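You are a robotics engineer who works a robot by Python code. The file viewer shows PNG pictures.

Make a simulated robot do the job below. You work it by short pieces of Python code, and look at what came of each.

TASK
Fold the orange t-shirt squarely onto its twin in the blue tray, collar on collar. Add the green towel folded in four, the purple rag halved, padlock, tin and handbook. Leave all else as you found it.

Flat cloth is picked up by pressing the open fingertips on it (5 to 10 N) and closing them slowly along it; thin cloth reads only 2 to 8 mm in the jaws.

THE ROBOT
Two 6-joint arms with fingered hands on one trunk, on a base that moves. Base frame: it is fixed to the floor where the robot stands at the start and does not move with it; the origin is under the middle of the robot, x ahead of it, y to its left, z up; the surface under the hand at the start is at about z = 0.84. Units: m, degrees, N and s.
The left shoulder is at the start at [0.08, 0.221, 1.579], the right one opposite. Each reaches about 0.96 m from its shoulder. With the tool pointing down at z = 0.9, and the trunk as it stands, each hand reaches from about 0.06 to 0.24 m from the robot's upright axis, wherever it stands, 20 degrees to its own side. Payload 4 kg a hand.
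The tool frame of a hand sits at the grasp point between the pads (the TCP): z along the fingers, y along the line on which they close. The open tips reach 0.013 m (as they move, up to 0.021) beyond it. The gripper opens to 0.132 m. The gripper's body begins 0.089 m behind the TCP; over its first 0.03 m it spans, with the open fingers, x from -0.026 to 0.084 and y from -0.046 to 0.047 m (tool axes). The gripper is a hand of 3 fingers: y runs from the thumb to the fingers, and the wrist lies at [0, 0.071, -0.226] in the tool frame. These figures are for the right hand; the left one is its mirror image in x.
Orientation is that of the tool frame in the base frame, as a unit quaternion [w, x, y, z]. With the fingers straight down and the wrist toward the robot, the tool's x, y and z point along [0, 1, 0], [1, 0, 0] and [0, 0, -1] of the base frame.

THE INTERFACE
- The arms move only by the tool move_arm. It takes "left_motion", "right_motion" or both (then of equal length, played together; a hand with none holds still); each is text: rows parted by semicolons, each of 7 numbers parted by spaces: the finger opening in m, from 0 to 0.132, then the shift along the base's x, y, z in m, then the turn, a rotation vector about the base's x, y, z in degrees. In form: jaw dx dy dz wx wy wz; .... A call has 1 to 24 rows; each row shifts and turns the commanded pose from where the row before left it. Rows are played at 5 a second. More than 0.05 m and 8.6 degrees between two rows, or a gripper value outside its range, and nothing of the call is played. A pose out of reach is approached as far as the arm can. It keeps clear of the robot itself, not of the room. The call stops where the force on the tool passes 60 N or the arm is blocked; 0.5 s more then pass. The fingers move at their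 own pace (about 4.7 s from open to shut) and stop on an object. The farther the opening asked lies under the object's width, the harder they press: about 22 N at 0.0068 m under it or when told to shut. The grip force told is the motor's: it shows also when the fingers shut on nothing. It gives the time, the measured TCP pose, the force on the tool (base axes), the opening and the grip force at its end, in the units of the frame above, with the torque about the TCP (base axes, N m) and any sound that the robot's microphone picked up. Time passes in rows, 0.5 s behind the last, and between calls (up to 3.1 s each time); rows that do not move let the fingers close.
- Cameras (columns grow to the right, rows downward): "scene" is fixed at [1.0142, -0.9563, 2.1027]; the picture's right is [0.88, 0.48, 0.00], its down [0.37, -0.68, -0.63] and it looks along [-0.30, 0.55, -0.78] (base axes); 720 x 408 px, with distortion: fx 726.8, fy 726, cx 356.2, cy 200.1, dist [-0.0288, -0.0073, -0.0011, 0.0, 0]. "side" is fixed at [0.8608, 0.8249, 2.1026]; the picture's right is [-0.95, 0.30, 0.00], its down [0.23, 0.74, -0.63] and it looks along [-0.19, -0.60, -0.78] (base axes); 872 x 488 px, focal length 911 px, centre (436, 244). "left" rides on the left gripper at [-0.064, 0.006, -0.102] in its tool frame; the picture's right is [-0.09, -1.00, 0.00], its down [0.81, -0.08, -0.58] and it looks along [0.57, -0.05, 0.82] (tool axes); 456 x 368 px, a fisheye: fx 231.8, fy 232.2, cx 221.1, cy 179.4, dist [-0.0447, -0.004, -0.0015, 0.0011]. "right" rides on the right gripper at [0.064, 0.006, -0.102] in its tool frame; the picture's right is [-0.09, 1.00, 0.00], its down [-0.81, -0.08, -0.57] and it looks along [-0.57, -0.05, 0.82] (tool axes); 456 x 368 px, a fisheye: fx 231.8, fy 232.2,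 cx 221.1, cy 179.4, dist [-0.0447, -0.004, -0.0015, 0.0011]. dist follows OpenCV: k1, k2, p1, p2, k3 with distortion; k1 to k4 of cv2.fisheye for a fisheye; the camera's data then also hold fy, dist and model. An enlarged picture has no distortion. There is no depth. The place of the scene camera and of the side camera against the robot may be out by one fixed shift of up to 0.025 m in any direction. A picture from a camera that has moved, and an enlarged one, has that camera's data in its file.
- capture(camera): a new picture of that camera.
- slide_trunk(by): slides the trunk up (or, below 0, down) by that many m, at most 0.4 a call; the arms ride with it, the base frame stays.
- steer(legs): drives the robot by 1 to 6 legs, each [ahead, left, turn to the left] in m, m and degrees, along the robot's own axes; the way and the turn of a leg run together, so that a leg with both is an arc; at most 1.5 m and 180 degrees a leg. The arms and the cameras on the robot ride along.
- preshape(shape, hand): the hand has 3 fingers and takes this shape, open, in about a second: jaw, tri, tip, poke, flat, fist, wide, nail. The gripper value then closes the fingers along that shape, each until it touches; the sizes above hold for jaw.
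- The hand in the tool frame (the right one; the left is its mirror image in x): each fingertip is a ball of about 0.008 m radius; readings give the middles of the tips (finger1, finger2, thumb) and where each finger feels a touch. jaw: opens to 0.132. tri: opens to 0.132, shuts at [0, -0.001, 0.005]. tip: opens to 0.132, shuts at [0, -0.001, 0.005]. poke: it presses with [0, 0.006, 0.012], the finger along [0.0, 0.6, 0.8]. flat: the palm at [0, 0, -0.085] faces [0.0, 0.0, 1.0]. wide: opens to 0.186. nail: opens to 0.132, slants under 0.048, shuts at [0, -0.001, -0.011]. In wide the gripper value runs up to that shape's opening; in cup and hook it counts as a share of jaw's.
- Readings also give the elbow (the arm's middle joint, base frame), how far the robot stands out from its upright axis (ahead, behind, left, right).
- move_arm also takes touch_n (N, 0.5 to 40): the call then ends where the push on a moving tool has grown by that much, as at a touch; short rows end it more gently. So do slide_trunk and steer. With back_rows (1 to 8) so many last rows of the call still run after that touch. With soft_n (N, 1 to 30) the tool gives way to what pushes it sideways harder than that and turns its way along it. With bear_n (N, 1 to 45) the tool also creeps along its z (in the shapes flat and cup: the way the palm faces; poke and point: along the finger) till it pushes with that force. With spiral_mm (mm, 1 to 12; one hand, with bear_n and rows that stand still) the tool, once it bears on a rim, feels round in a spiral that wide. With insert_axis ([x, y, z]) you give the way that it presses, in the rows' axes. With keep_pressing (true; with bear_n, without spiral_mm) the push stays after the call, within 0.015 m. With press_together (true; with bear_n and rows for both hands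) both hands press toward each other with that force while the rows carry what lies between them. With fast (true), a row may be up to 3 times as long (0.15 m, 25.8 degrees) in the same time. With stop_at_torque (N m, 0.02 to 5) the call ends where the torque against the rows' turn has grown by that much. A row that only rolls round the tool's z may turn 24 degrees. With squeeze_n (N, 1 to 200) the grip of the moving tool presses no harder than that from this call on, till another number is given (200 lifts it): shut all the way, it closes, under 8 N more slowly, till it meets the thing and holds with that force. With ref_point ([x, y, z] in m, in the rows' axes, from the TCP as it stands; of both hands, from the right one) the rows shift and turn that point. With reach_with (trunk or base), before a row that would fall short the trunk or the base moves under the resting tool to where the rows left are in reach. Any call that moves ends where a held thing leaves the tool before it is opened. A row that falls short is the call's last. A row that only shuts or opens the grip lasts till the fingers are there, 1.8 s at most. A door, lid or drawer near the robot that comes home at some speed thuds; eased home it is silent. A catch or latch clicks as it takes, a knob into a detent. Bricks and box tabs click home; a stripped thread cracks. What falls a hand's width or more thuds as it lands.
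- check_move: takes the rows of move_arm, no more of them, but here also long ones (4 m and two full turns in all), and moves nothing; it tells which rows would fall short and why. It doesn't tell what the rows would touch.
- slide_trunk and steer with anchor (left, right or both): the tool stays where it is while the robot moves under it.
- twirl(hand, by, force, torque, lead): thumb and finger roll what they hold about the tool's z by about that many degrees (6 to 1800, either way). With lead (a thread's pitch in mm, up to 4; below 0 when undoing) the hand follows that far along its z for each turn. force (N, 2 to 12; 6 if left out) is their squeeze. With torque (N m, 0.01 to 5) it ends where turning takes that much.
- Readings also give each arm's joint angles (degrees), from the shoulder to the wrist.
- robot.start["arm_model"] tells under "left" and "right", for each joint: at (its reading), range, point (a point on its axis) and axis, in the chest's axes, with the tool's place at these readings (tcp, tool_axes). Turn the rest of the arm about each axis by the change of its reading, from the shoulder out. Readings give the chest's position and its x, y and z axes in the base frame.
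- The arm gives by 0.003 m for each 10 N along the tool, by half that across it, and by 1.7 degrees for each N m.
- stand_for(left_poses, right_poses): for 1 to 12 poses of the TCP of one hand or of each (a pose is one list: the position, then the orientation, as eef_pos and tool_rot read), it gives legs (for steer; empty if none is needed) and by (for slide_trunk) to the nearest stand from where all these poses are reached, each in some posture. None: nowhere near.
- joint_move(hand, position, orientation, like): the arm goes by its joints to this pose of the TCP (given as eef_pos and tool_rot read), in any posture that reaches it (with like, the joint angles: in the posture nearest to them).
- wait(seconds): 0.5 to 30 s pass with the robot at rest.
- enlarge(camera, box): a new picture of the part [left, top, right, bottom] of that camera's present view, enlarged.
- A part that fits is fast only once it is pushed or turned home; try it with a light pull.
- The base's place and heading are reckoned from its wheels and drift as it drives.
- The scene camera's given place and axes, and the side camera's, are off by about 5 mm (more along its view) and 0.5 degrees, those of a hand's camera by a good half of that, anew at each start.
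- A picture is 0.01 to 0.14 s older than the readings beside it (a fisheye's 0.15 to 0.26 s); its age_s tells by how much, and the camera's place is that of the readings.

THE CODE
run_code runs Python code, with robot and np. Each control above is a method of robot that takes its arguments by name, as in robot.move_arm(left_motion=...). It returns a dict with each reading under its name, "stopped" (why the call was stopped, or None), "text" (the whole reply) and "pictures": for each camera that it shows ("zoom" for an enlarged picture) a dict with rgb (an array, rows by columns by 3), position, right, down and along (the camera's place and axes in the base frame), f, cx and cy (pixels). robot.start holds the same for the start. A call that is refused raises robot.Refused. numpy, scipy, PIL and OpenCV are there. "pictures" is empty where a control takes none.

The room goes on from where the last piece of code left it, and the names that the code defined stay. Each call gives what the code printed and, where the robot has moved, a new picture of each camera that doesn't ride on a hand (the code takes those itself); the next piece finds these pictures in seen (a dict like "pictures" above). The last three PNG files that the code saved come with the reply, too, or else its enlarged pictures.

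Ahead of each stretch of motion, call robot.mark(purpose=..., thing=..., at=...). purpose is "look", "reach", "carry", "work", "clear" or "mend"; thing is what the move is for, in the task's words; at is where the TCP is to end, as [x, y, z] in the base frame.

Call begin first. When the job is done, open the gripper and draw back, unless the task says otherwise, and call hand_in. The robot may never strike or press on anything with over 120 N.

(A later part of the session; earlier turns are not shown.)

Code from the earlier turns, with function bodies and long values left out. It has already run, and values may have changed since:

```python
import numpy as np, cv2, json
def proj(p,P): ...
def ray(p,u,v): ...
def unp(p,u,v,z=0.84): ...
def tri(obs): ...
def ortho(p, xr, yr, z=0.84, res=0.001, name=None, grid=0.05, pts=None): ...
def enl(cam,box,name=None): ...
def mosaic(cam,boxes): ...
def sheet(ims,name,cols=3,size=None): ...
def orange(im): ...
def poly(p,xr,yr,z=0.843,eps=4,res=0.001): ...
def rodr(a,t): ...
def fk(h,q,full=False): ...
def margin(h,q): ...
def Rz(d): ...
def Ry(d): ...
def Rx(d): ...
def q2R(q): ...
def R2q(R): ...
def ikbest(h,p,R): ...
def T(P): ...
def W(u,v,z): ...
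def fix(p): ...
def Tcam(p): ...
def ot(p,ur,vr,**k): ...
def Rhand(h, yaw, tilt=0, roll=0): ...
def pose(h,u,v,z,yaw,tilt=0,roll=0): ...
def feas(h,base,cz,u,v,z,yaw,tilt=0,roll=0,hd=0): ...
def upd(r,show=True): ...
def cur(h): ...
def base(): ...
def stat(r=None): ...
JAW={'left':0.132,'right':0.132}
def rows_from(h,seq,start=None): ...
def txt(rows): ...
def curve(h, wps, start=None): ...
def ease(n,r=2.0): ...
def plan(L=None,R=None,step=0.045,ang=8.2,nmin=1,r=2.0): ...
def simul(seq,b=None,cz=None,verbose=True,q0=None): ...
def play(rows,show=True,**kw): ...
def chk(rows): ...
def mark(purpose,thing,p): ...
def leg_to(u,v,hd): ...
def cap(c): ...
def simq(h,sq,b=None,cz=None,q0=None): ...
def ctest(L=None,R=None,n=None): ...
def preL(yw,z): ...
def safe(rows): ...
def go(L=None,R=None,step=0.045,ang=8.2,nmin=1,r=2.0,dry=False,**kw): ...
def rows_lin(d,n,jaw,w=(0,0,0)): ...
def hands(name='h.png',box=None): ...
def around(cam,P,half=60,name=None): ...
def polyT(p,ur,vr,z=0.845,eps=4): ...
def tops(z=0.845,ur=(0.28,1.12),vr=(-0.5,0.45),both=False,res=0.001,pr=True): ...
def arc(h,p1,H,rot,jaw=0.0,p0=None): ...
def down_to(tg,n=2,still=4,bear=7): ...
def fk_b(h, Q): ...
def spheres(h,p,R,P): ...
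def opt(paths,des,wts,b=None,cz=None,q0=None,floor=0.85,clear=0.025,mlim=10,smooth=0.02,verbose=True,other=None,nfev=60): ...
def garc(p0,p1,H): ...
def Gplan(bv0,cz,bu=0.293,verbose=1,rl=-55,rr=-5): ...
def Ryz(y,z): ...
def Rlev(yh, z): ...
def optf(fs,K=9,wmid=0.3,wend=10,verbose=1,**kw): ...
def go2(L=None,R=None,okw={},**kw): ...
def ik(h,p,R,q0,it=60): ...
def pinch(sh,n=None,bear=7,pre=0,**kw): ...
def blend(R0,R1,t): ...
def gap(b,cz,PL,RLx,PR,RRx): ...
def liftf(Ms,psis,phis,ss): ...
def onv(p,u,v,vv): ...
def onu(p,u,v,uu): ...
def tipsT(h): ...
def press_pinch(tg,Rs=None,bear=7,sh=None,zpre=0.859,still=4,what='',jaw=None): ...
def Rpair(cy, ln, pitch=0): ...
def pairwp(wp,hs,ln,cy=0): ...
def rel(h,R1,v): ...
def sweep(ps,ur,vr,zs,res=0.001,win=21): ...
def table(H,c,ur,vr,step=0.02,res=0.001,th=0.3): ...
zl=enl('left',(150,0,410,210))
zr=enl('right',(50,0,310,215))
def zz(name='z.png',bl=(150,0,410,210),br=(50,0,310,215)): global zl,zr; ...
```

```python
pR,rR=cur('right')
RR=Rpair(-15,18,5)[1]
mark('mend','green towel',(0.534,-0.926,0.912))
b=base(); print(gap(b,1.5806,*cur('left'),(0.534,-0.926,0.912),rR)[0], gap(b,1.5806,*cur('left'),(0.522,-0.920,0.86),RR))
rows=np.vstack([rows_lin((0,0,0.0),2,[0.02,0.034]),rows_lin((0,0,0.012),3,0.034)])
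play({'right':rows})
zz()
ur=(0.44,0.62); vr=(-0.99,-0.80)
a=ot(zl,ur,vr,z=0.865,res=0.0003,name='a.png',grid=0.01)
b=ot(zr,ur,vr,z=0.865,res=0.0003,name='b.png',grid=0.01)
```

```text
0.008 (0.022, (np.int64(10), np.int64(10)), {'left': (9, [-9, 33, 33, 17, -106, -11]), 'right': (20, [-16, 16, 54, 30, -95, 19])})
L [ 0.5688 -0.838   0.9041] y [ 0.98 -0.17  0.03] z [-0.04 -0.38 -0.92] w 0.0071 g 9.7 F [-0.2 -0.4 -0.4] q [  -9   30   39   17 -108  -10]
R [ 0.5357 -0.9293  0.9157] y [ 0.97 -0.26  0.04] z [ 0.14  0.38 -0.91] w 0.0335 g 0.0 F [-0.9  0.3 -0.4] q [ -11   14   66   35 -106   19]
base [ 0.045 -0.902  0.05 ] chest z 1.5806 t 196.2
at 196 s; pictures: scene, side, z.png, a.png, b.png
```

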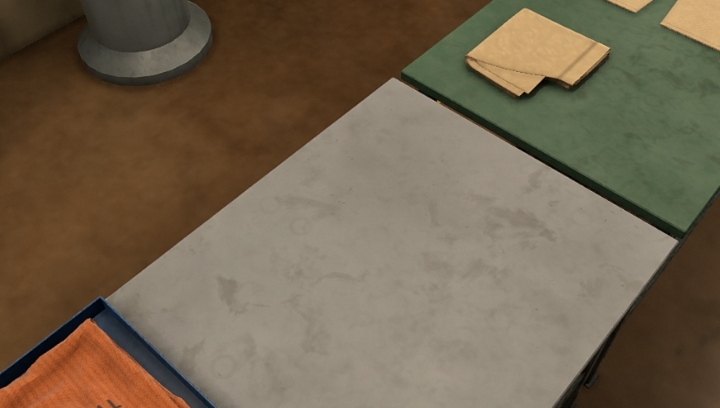

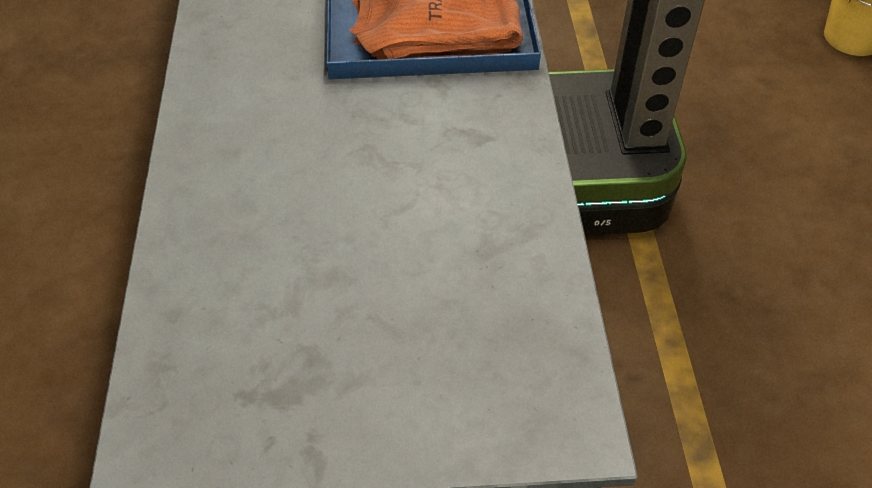

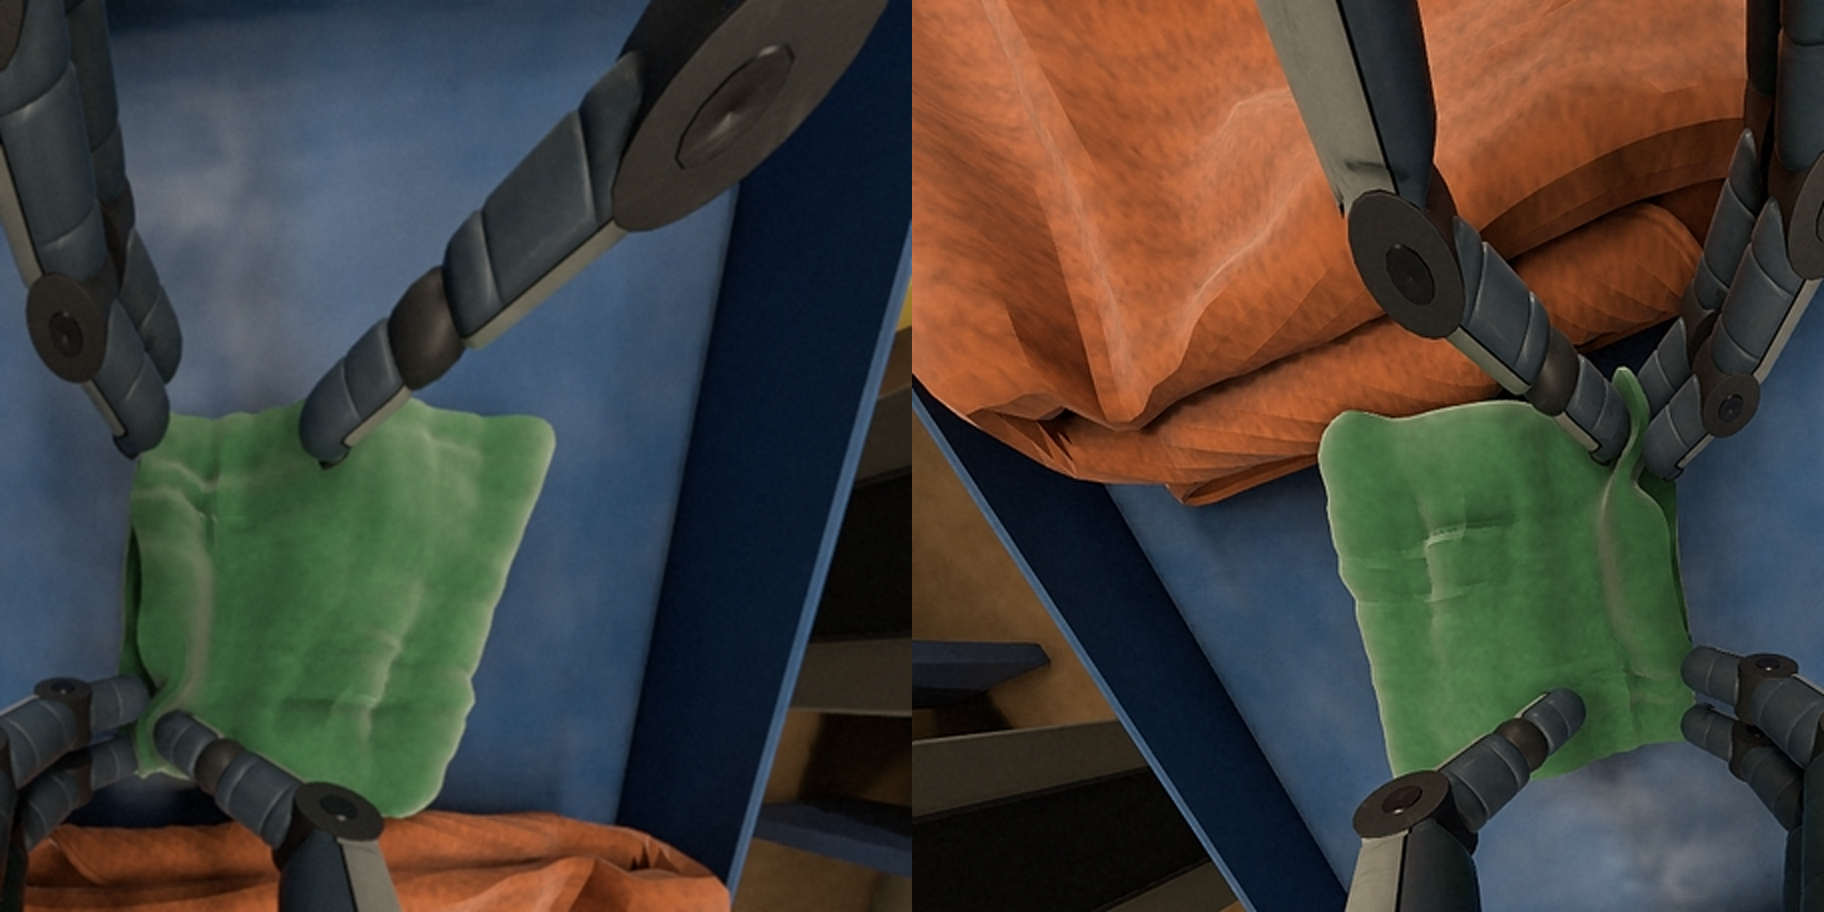

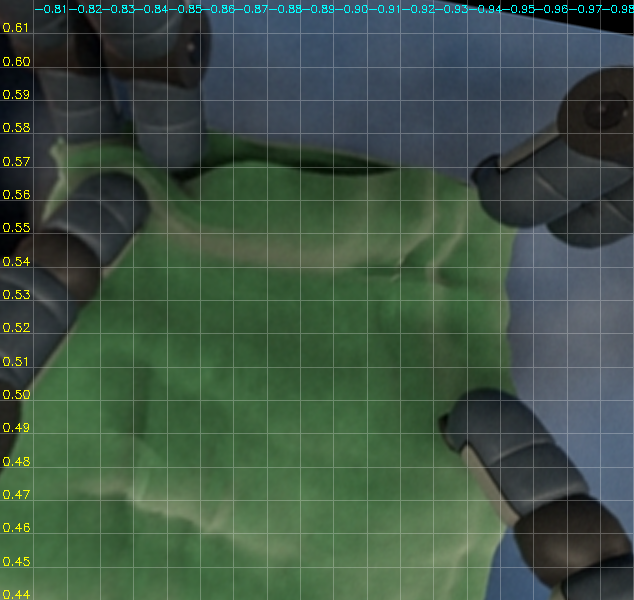

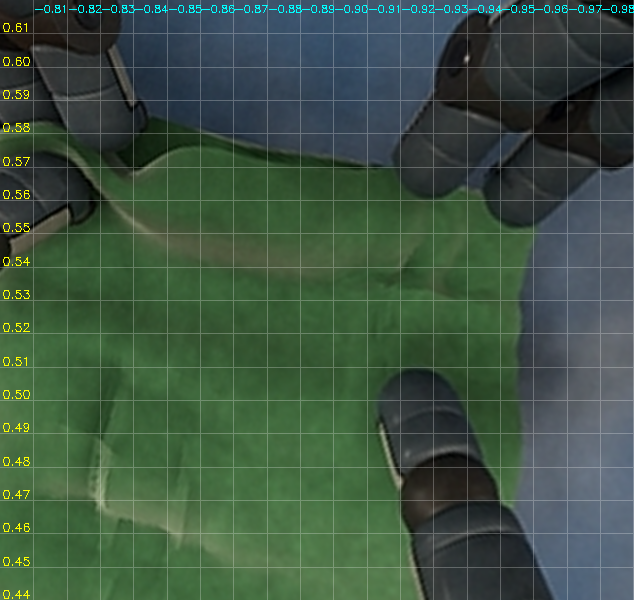

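```python
zz('z.png',(140,20,330,200),(140,20,320,210))
ur=(0.44,0.59); vr=(-0.97,-0.85)
H,c=sweep([zl,zr],ur,vr,np.arange(0.842,0.905,0.002),res=0.0005,win=25)
table(H,c,ur,vr,step=0.01,res=0.0005,th=0.2)
a=ot(zl,(0.48,0.60),(-0.98,-0.86),z=0.858,res=0.0002,name='a.png',grid=0.01)
b=ot(zr,(0.48,0.60),(-0.98,-0.86),z=0.858,res=0.0002,name='b.png',grid=0.01)
```

```text
86   86   88   88   90   90   92   92   94   94   96   97
 0.585    .    .    8   10   34    2    .   52    .   12    .    .
 0.575    .   56   54   38   36   30   16    .   14   14   14    .
 0.565   28   58   42   38   40   34   12    .   52   16   16    .
 0.555   62    2    2   10    .   40   28   32   24   20   14    .
 0.545    4    2   10   16   30   24   12   22   20   20   18   18
 0.535    2   10    8    8    8   20   12   22   20   14    2    .
 0.525   40    .    .   60   58    .   18   20   22    4   20    .
 0.515   40   14   16   32   32   34   62    2   26   34   20    .
 0.505    .   14   20    .   28   64   38    8    .    .    .    .
 0.495    .    .   58   58    8    .   22   32    .    .    8    2
 0.485    .    .   56   42   26   18   18   18    .    2    8    6
 0.475    .    .   40   26    8   12    .    .   30    .   20   10
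 0.465    .    .   26   10   10    .    .    .    .    .   20    .
 0.455    .    .    .    8    2    .    2    .    .    .    .    .
 0.445    .    .    .    .    .    .    .    .    .    .    .    .
at 196 s; pictures: z.png, a.png, b.png
```

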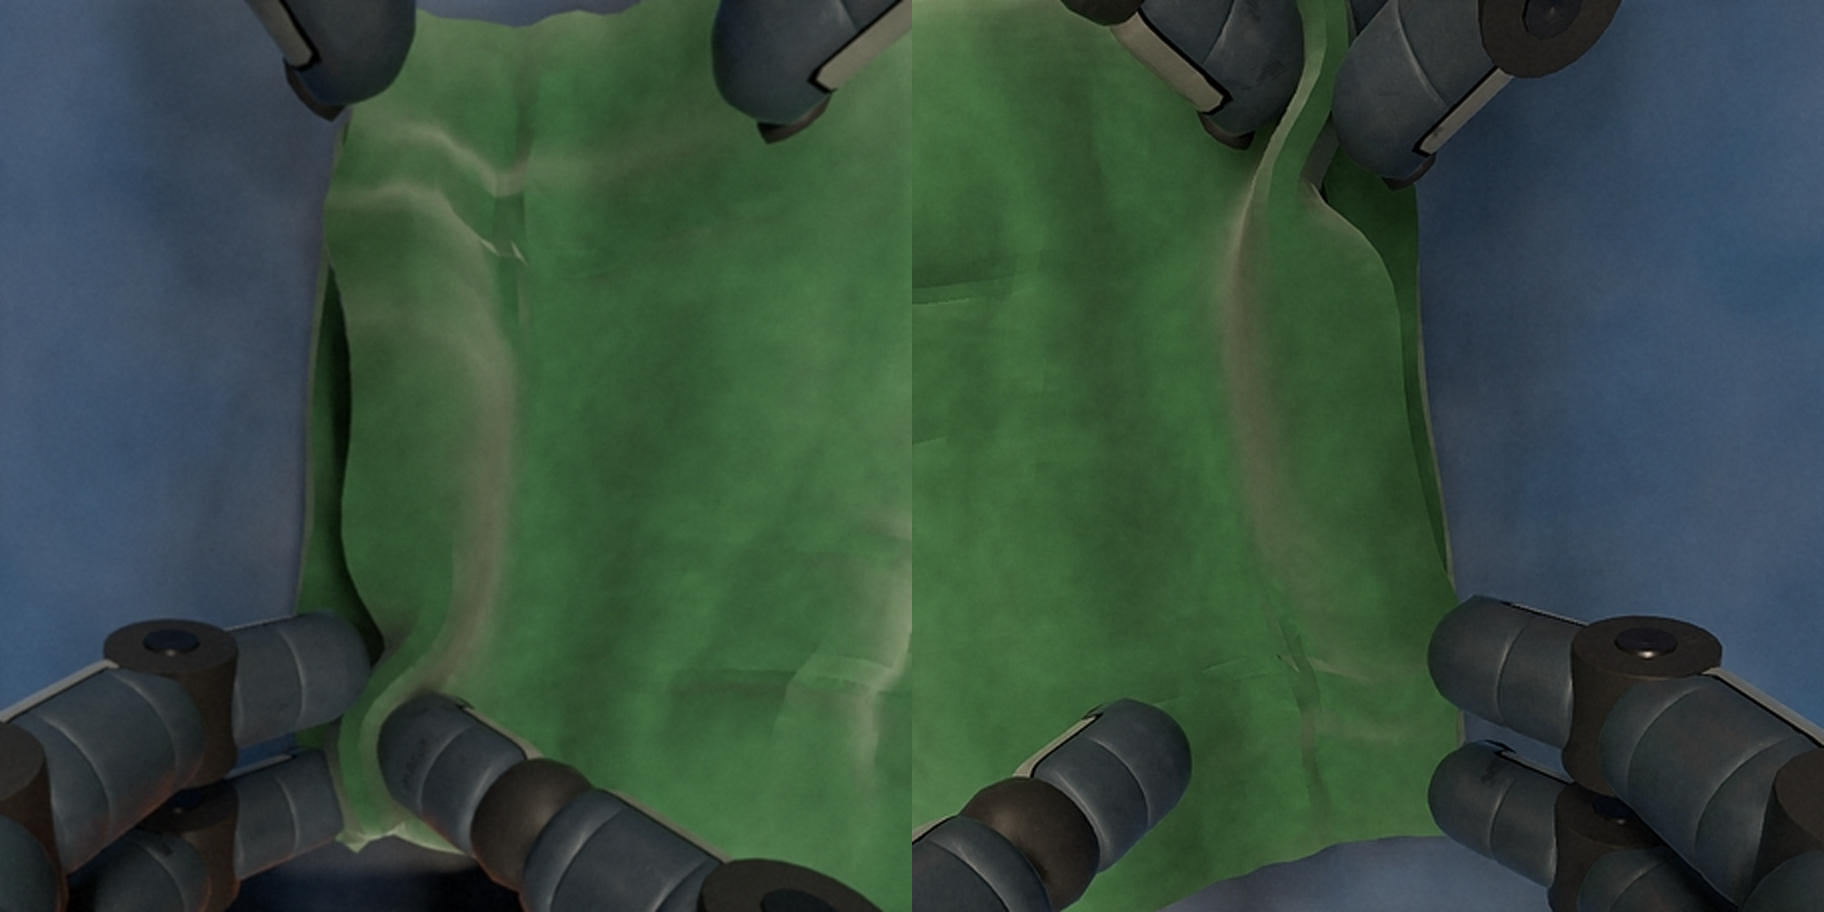

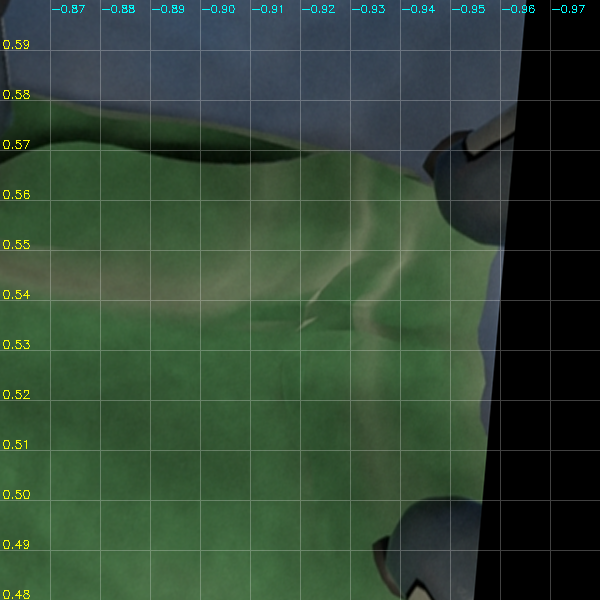

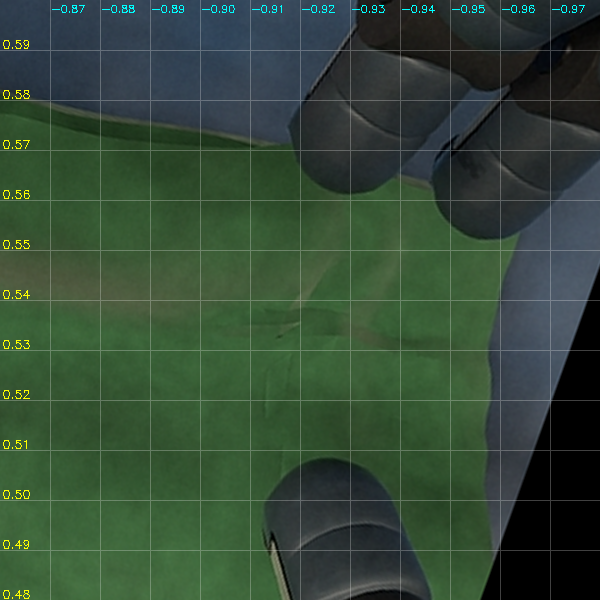

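```python
RR=Rpair(-10,21,6)[1]; b=base()
for z in (0.91,0.90,0.89,0.875,0.86):
    f=(0.9157-z)/0.0557; p=np.array([0.5357,-0.9293,0])*(1-f)+np.array([0.539,-0.912,0])*f; 
    print(z,gap(b,1.5806,*cur('left'),(0.539,-0.912,z),RR))
```

```text
0.91 (-0.008, (np.int64(10), np.int64(10)), {'left': (9, [-9, 33, 33, 17, -106, -11]), 'right': (12, [-15, 16, 62, 30, -103, 17])})
0.9 (-0.008, (np.int64(10), np.int64(10)), {'left': (9, [-9, 33, 33, 17, -106, -11]), 'right': (13, [-15, 17, 60, 30, -102, 16])})
0.89 (-0.005, (np.int64(10), np.int64(10)), {'left': (9, [-9, 33, 33, 17, -106, -11]), 'right': (15, [-15, 18, 57, 30, -100, 15])})
0.875 (0.003, (np.int64(10), np.int64(10)), {'left': (9, [-9, 33, 33, 17, -106, -11]), 'right': (18, [-15, 19, 52, 30, -97, 13])})
0.86 (0.014, (np.int64(10), np.int64(10)), {'left': (9, [-9, 33, 33, 17, -106, -11]), 'right': (21, [-15, 21, 46, 29, -94, 11])})
at 196 s; pictures: none, as the robot has not moved
```

```python
RR=Rpair(-10,26,7)[1]; b=base()
Rw=[((0.5385,-0.9145,0.893),RR,0.029),((0.539,-0.913,0.868),RR,0.029)]
f=curve('right',Rw)
print([gap(b,1.5806,*cur('left'),f(t)[0],f(t)[1])[0] for t in np.linspace(0,1,8)])
mark('mend','green towel',(0.539,-0.913,0.864))
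go(None,Rw,step=0.014)
r=play({'right':rows_lin((0,0,0),4,JAW['right'])},bear_n=7)
zz('z.png',(140,0,350,200),(120,20,320,210))
```

```text
[0.01, 0.006, 0.004, 0.003, 0.004, 0.006, 0.009, 0.014]
  sim right: n=6 margin 10 err 0.0000 maxstep 4 end [-13  18  50  32 -94   7]
L [ 0.5688 -0.838   0.9041] y [ 0.98 -0.17  0.03] z [-0.04 -0.38 -0.92] w 0.0071 g 9.9 F [-0.1 -0.6 -0.5] q [  -9   30   39   17 -108  -10]
R [ 0.5394 -0.9129  0.8689] y [ 0.98 -0.18  0.12] z [ 0.18  0.41 -0.89] w 0.0304 g 0.0 F [-0.3  1.5  2.6] q [-13  17  53  32 -95   8]
base [ 0.045 -0.902  0.05 ] chest z 1.5807 t 197.7
L [ 0.5686 -0.8381  0.9041] y [ 0.98 -0.17  0.03] z [-0.04 -0.38 -0.92] w 0.0071 g 10.2 F [-0.2 -0.7 -0.5] q [  -9   30   39   17 -108  -10]
R [ 0.5403 -0.9121  0.8672] y [ 0.98 -0.18  0.11] z [ 0.18  0.41 -0.89] w 0.0301 g 0.1 F [-0.4  0.1  4.8] q [-13  17  52  32 -95   8]
base [ 0.045 -0.902  0.05 ] chest z 1.5806 t 199.2
at 199 s; pictures: scene, side, z.png
```

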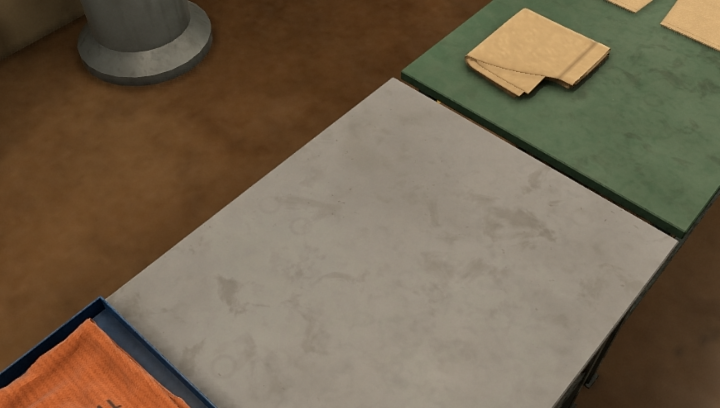

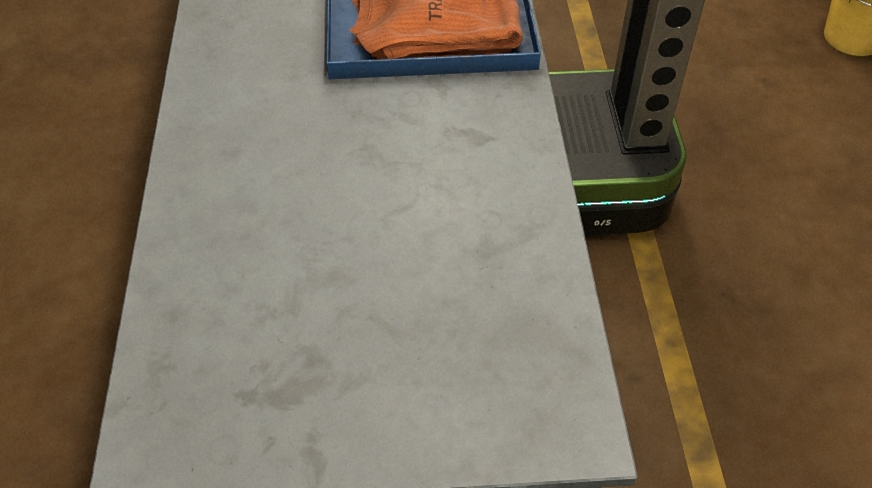

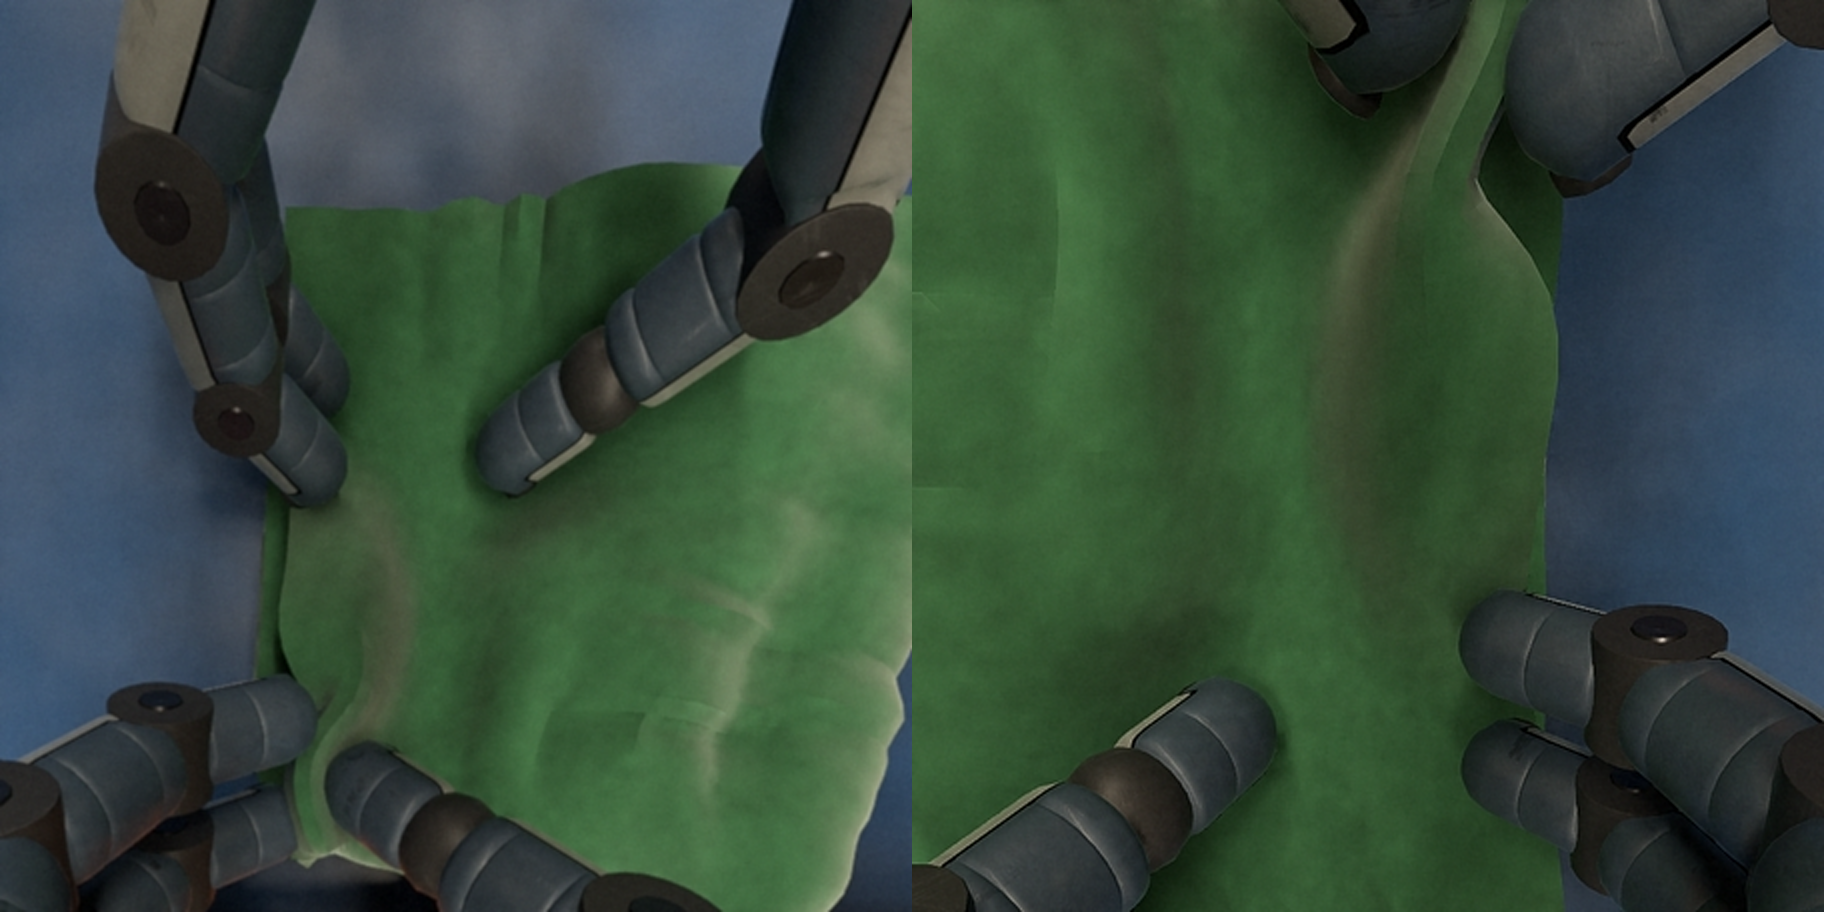

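```python
mark('mend','green towel',(0.54,-0.912,0.866))
r=pinch({'right':(0.0,0.0)},bear=7,pre=1)
zz('z.png',(140,0,350,200),(120,20,320,210))
```

```text
L [ 0.5683 -0.8382  0.9039] y [ 0.98 -0.17  0.03] z [-0.04 -0.38 -0.92] w 0.0071 g 9.5 F [-1.  -1.9 -1.7] q [  -9   30   38   17 -108  -10]
R [ 0.5421 -0.9095  0.8636] y [ 0.98 -0.18  0.12] z [ 0.18  0.41 -0.89] w 0.0105 g 22.1 F [-0.3  1.8  8.2] q [-14  18  50  32 -94   8]
base [ 0.045 -0.902  0.05 ] chest z 1.5806 t 203.0
at 203 s; pictures: scene, side, z.png
```

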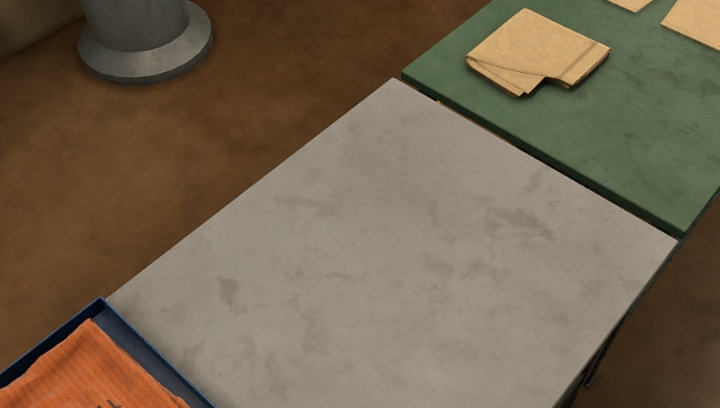

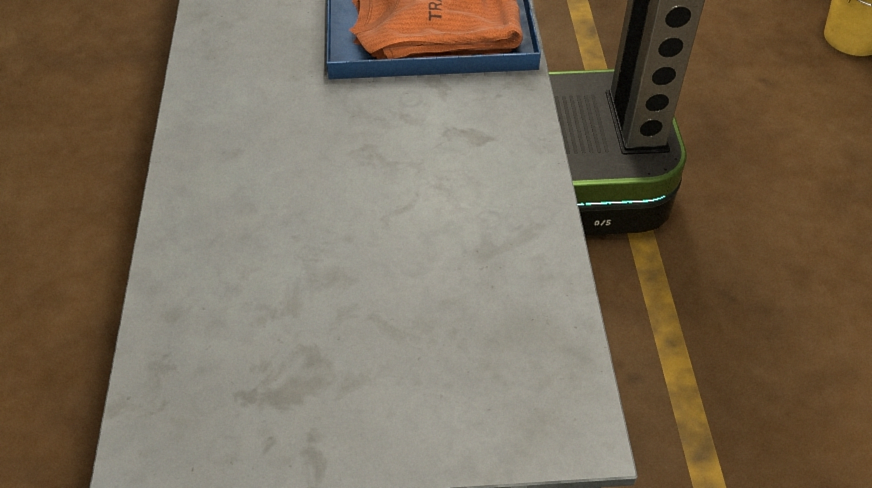

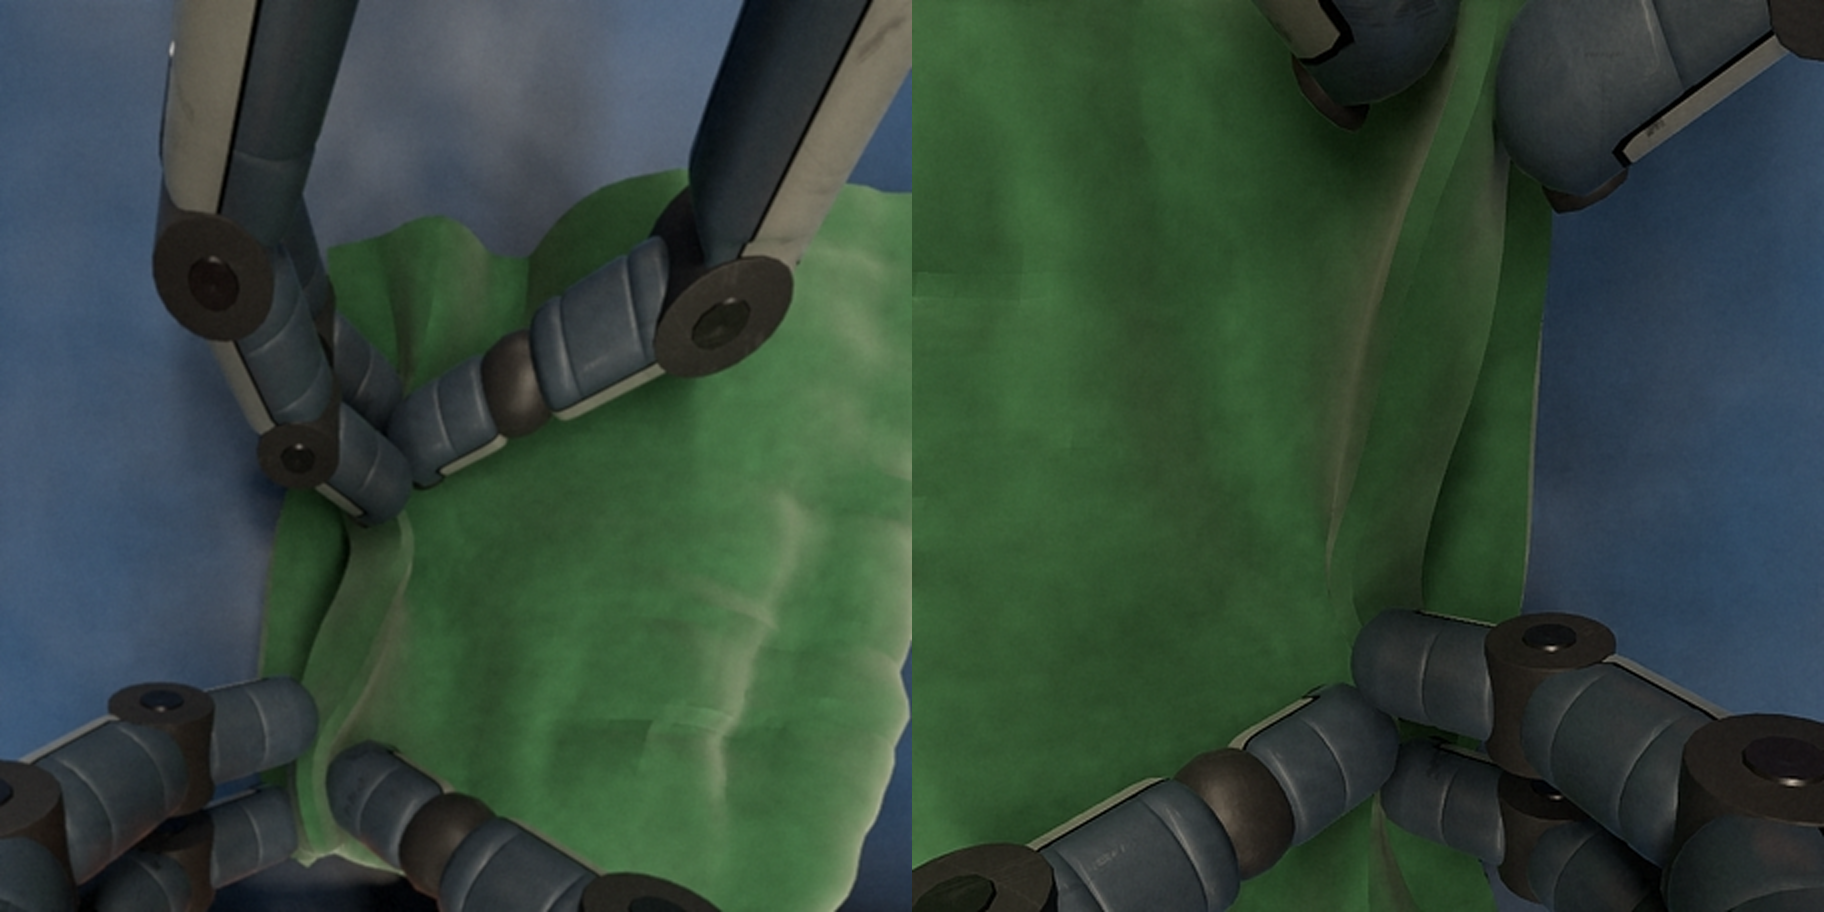

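```python
zz('z.png',(150,0,440,240),(20,0,320,240))
ur=(0.33,0.60); vr=(-1.0,-0.75)
a=ot(zl,ur,vr,z=0.862,res=0.0004,name='a.png',grid=0.02)
b=ot(zr,ur,vr,z=0.862,res=0.0004,name='b.png',grid=0.02)
```

```text
at 203 s; pictures: z.png, a.png, b.png
```

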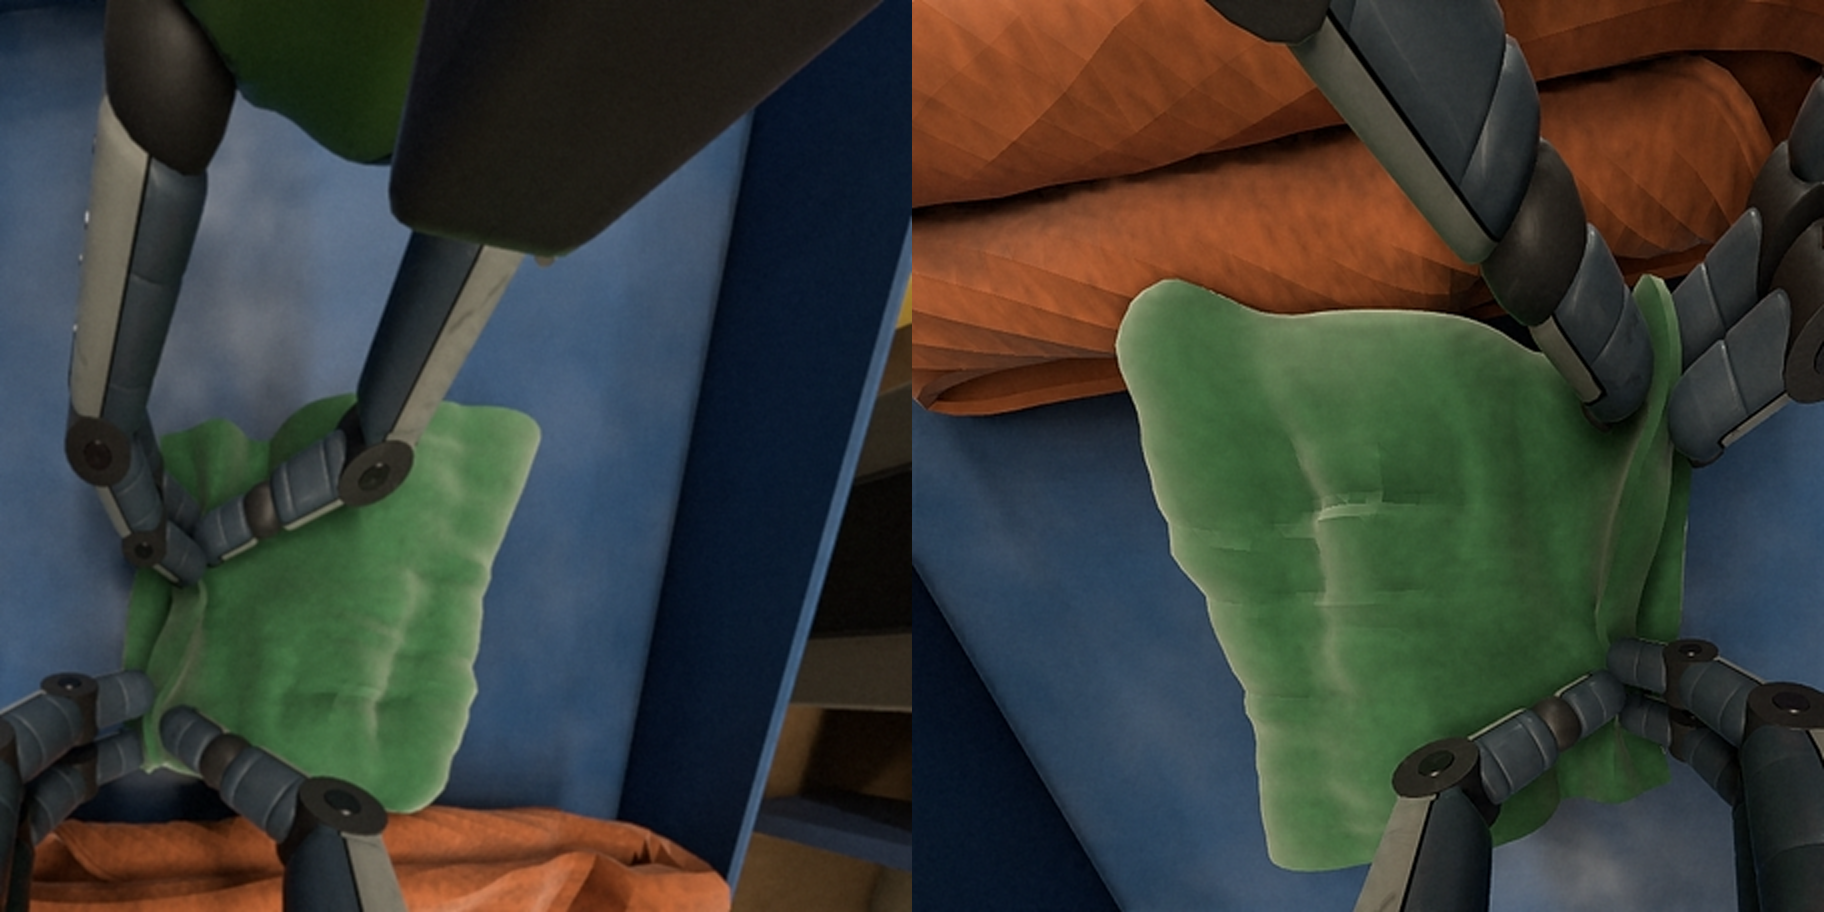

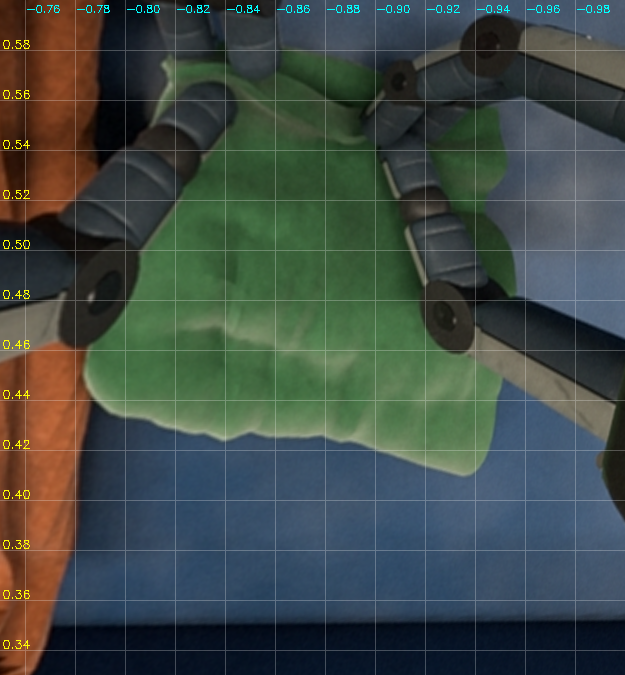

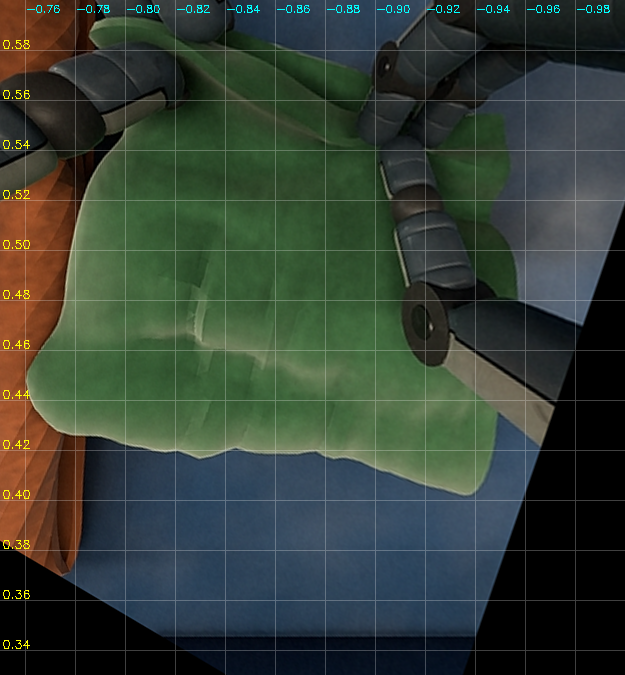

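```python
RL,RR=Rpair(-12,24,20); b=base()
pL,rL=cur('left'); pR,rR=cur('right')
mark('mend','green towel',(0.452,-0.819,0.925))
play({'left':rows_lin((0,0,0),3,[0.018,0.03,0.034]),'right':rows_lin((0,0,0.003),3,[0.018,0.03,0.034])},show=False)
pL,rL=cur('left'); pR,rR=cur('right')
RLm=Rpair(-10,24,8)[0]; RRm=Rpair(-11,26,9)[1]
Lw=[(pL+[0,0.002,0.024],RLm,0.034,0.35),((0.452,-0.819,0.928),RL,0.034,1)]
Rw=[(pR+[0,-0.016,0.05],RRm,0.034,0.35),((0.430,-0.917,0.928),RR,0.034,1)]
fl,fr=curve('left',Lw),curve('right',Rw)
g=[gap(b,1.5806,fl(t)[0],fl(t)[1],fr(t)[0],fr(t)[1]) for t in np.linspace(0,1,11)]
print([x and x[0] for x in g]); print([np.round(fr(t)[0],3).tolist() for t in np.linspace(0,1,11)])
go(Lw,Rw,step=0.03,dry=True)
zz()
```

```text
[0.012, 0.01, 0.011, 0.013, 0.013, 0.013, 0.013, 0.014, 0.014, 0.014, 0.014]
[[0.542, -0.91, 0.866], [0.542, -0.916, 0.884], [0.542, -0.922, 0.901], [0.542, -0.925, 0.913], [0.541, -0.925, 0.917], [0.535, -0.925, 0.92], [0.522, -0.925, 0.923], [0.504, -0.924, 0.925], [0.483, -0.923, 0.927], [0.458, -0.92, 0.928], [0.43, -0.917, 0.928]]
  sim left: n=11 margin 3 err 0.0001 maxstep 7 end [  -8   -4   91   18 -109  -14]
  sim right: n=11 margin 13 err 0.0000 maxstep 6 end [-22 -10  97  28 -94  22]
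at 204 s; pictures: scene, side, z.png
```

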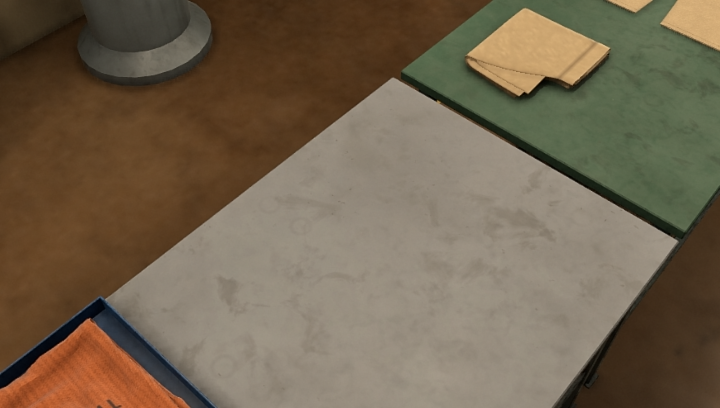

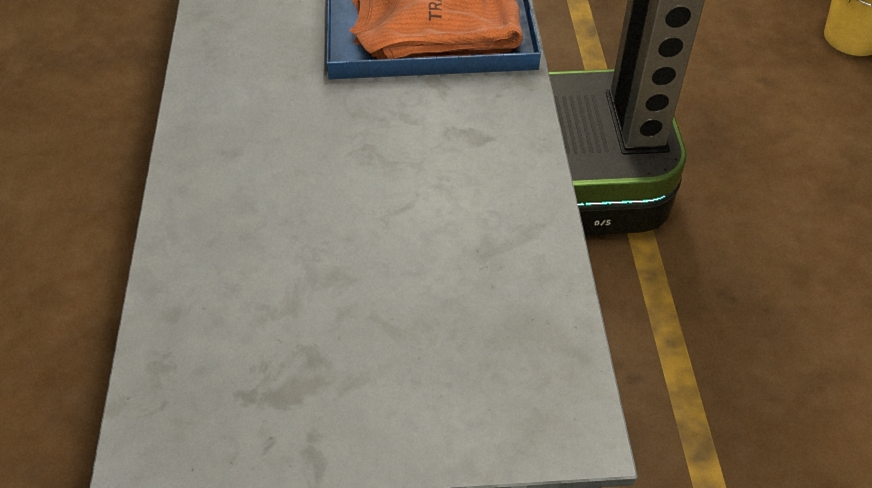

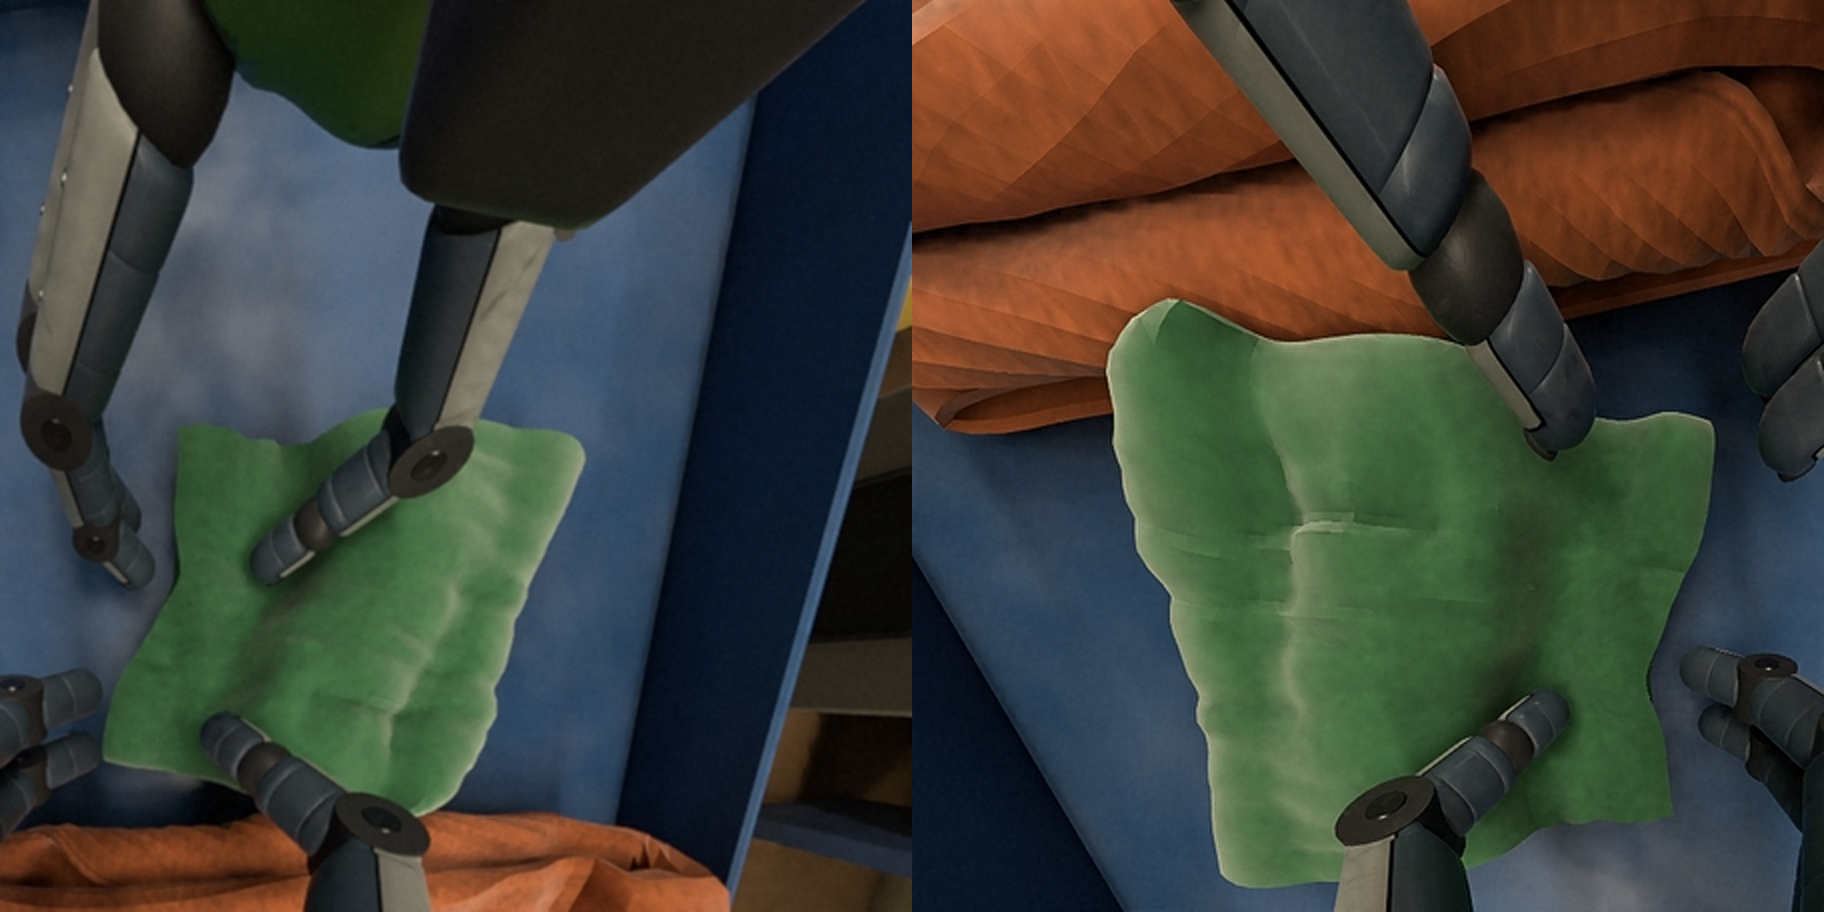

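```python
Lw=[(pL+[0,0.002,0.024],RLm,0.034,0.35),((0.445,-0.819,0.928),RL,0.034,1)]
Rw=[(pR+[0,-0.012,0.052],RRm,0.034,0.35),((0.416,-0.917,0.928),RR,0.034,1)]
go(Lw,Rw,step=0.035)
zz('z.png',(100,0,360,230),(100,0,360,230))
ur=(0.33,0.60); vr=(-1.0,-0.75)
a=ot(zl,ur,vr,z=0.865,res=0.0004,name='a.png',grid=0.02)
b=ot(zr,ur,vr,z=0.865,res=0.0004,name='b.png',grid=0.02)
```

```text
sim left: n=10 margin 3 err 0.0001 maxstep 8 end [  -8   -5   92   18 -109  -14]
  sim right: n=10 margin 13 err 0.0000 maxstep 7 end [-23 -12  98  28 -93  23]
L [ 0.4448 -0.8193  0.928 ] y [ 0.92 -0.19  0.34] z [ 0.22 -0.47 -0.86] w 0.0338 g 0.1 F [-0.3 -0.6 -0.8] q [  -8   -6   93   18 -110  -14]
R [ 0.4146 -0.9174  0.9262] y [ 0.92 -0.19  0.35] z [ 0.39  0.33 -0.86] w 0.0338 g 0.0 F [-0.4  0.  -1.2] q [-24 -13  99  27 -93  23]
base [ 0.045 -0.902  0.05 ] chest z 1.5806 t 207.2
at 207 s; pictures: scene, side, z.png, a.png, b.png
```

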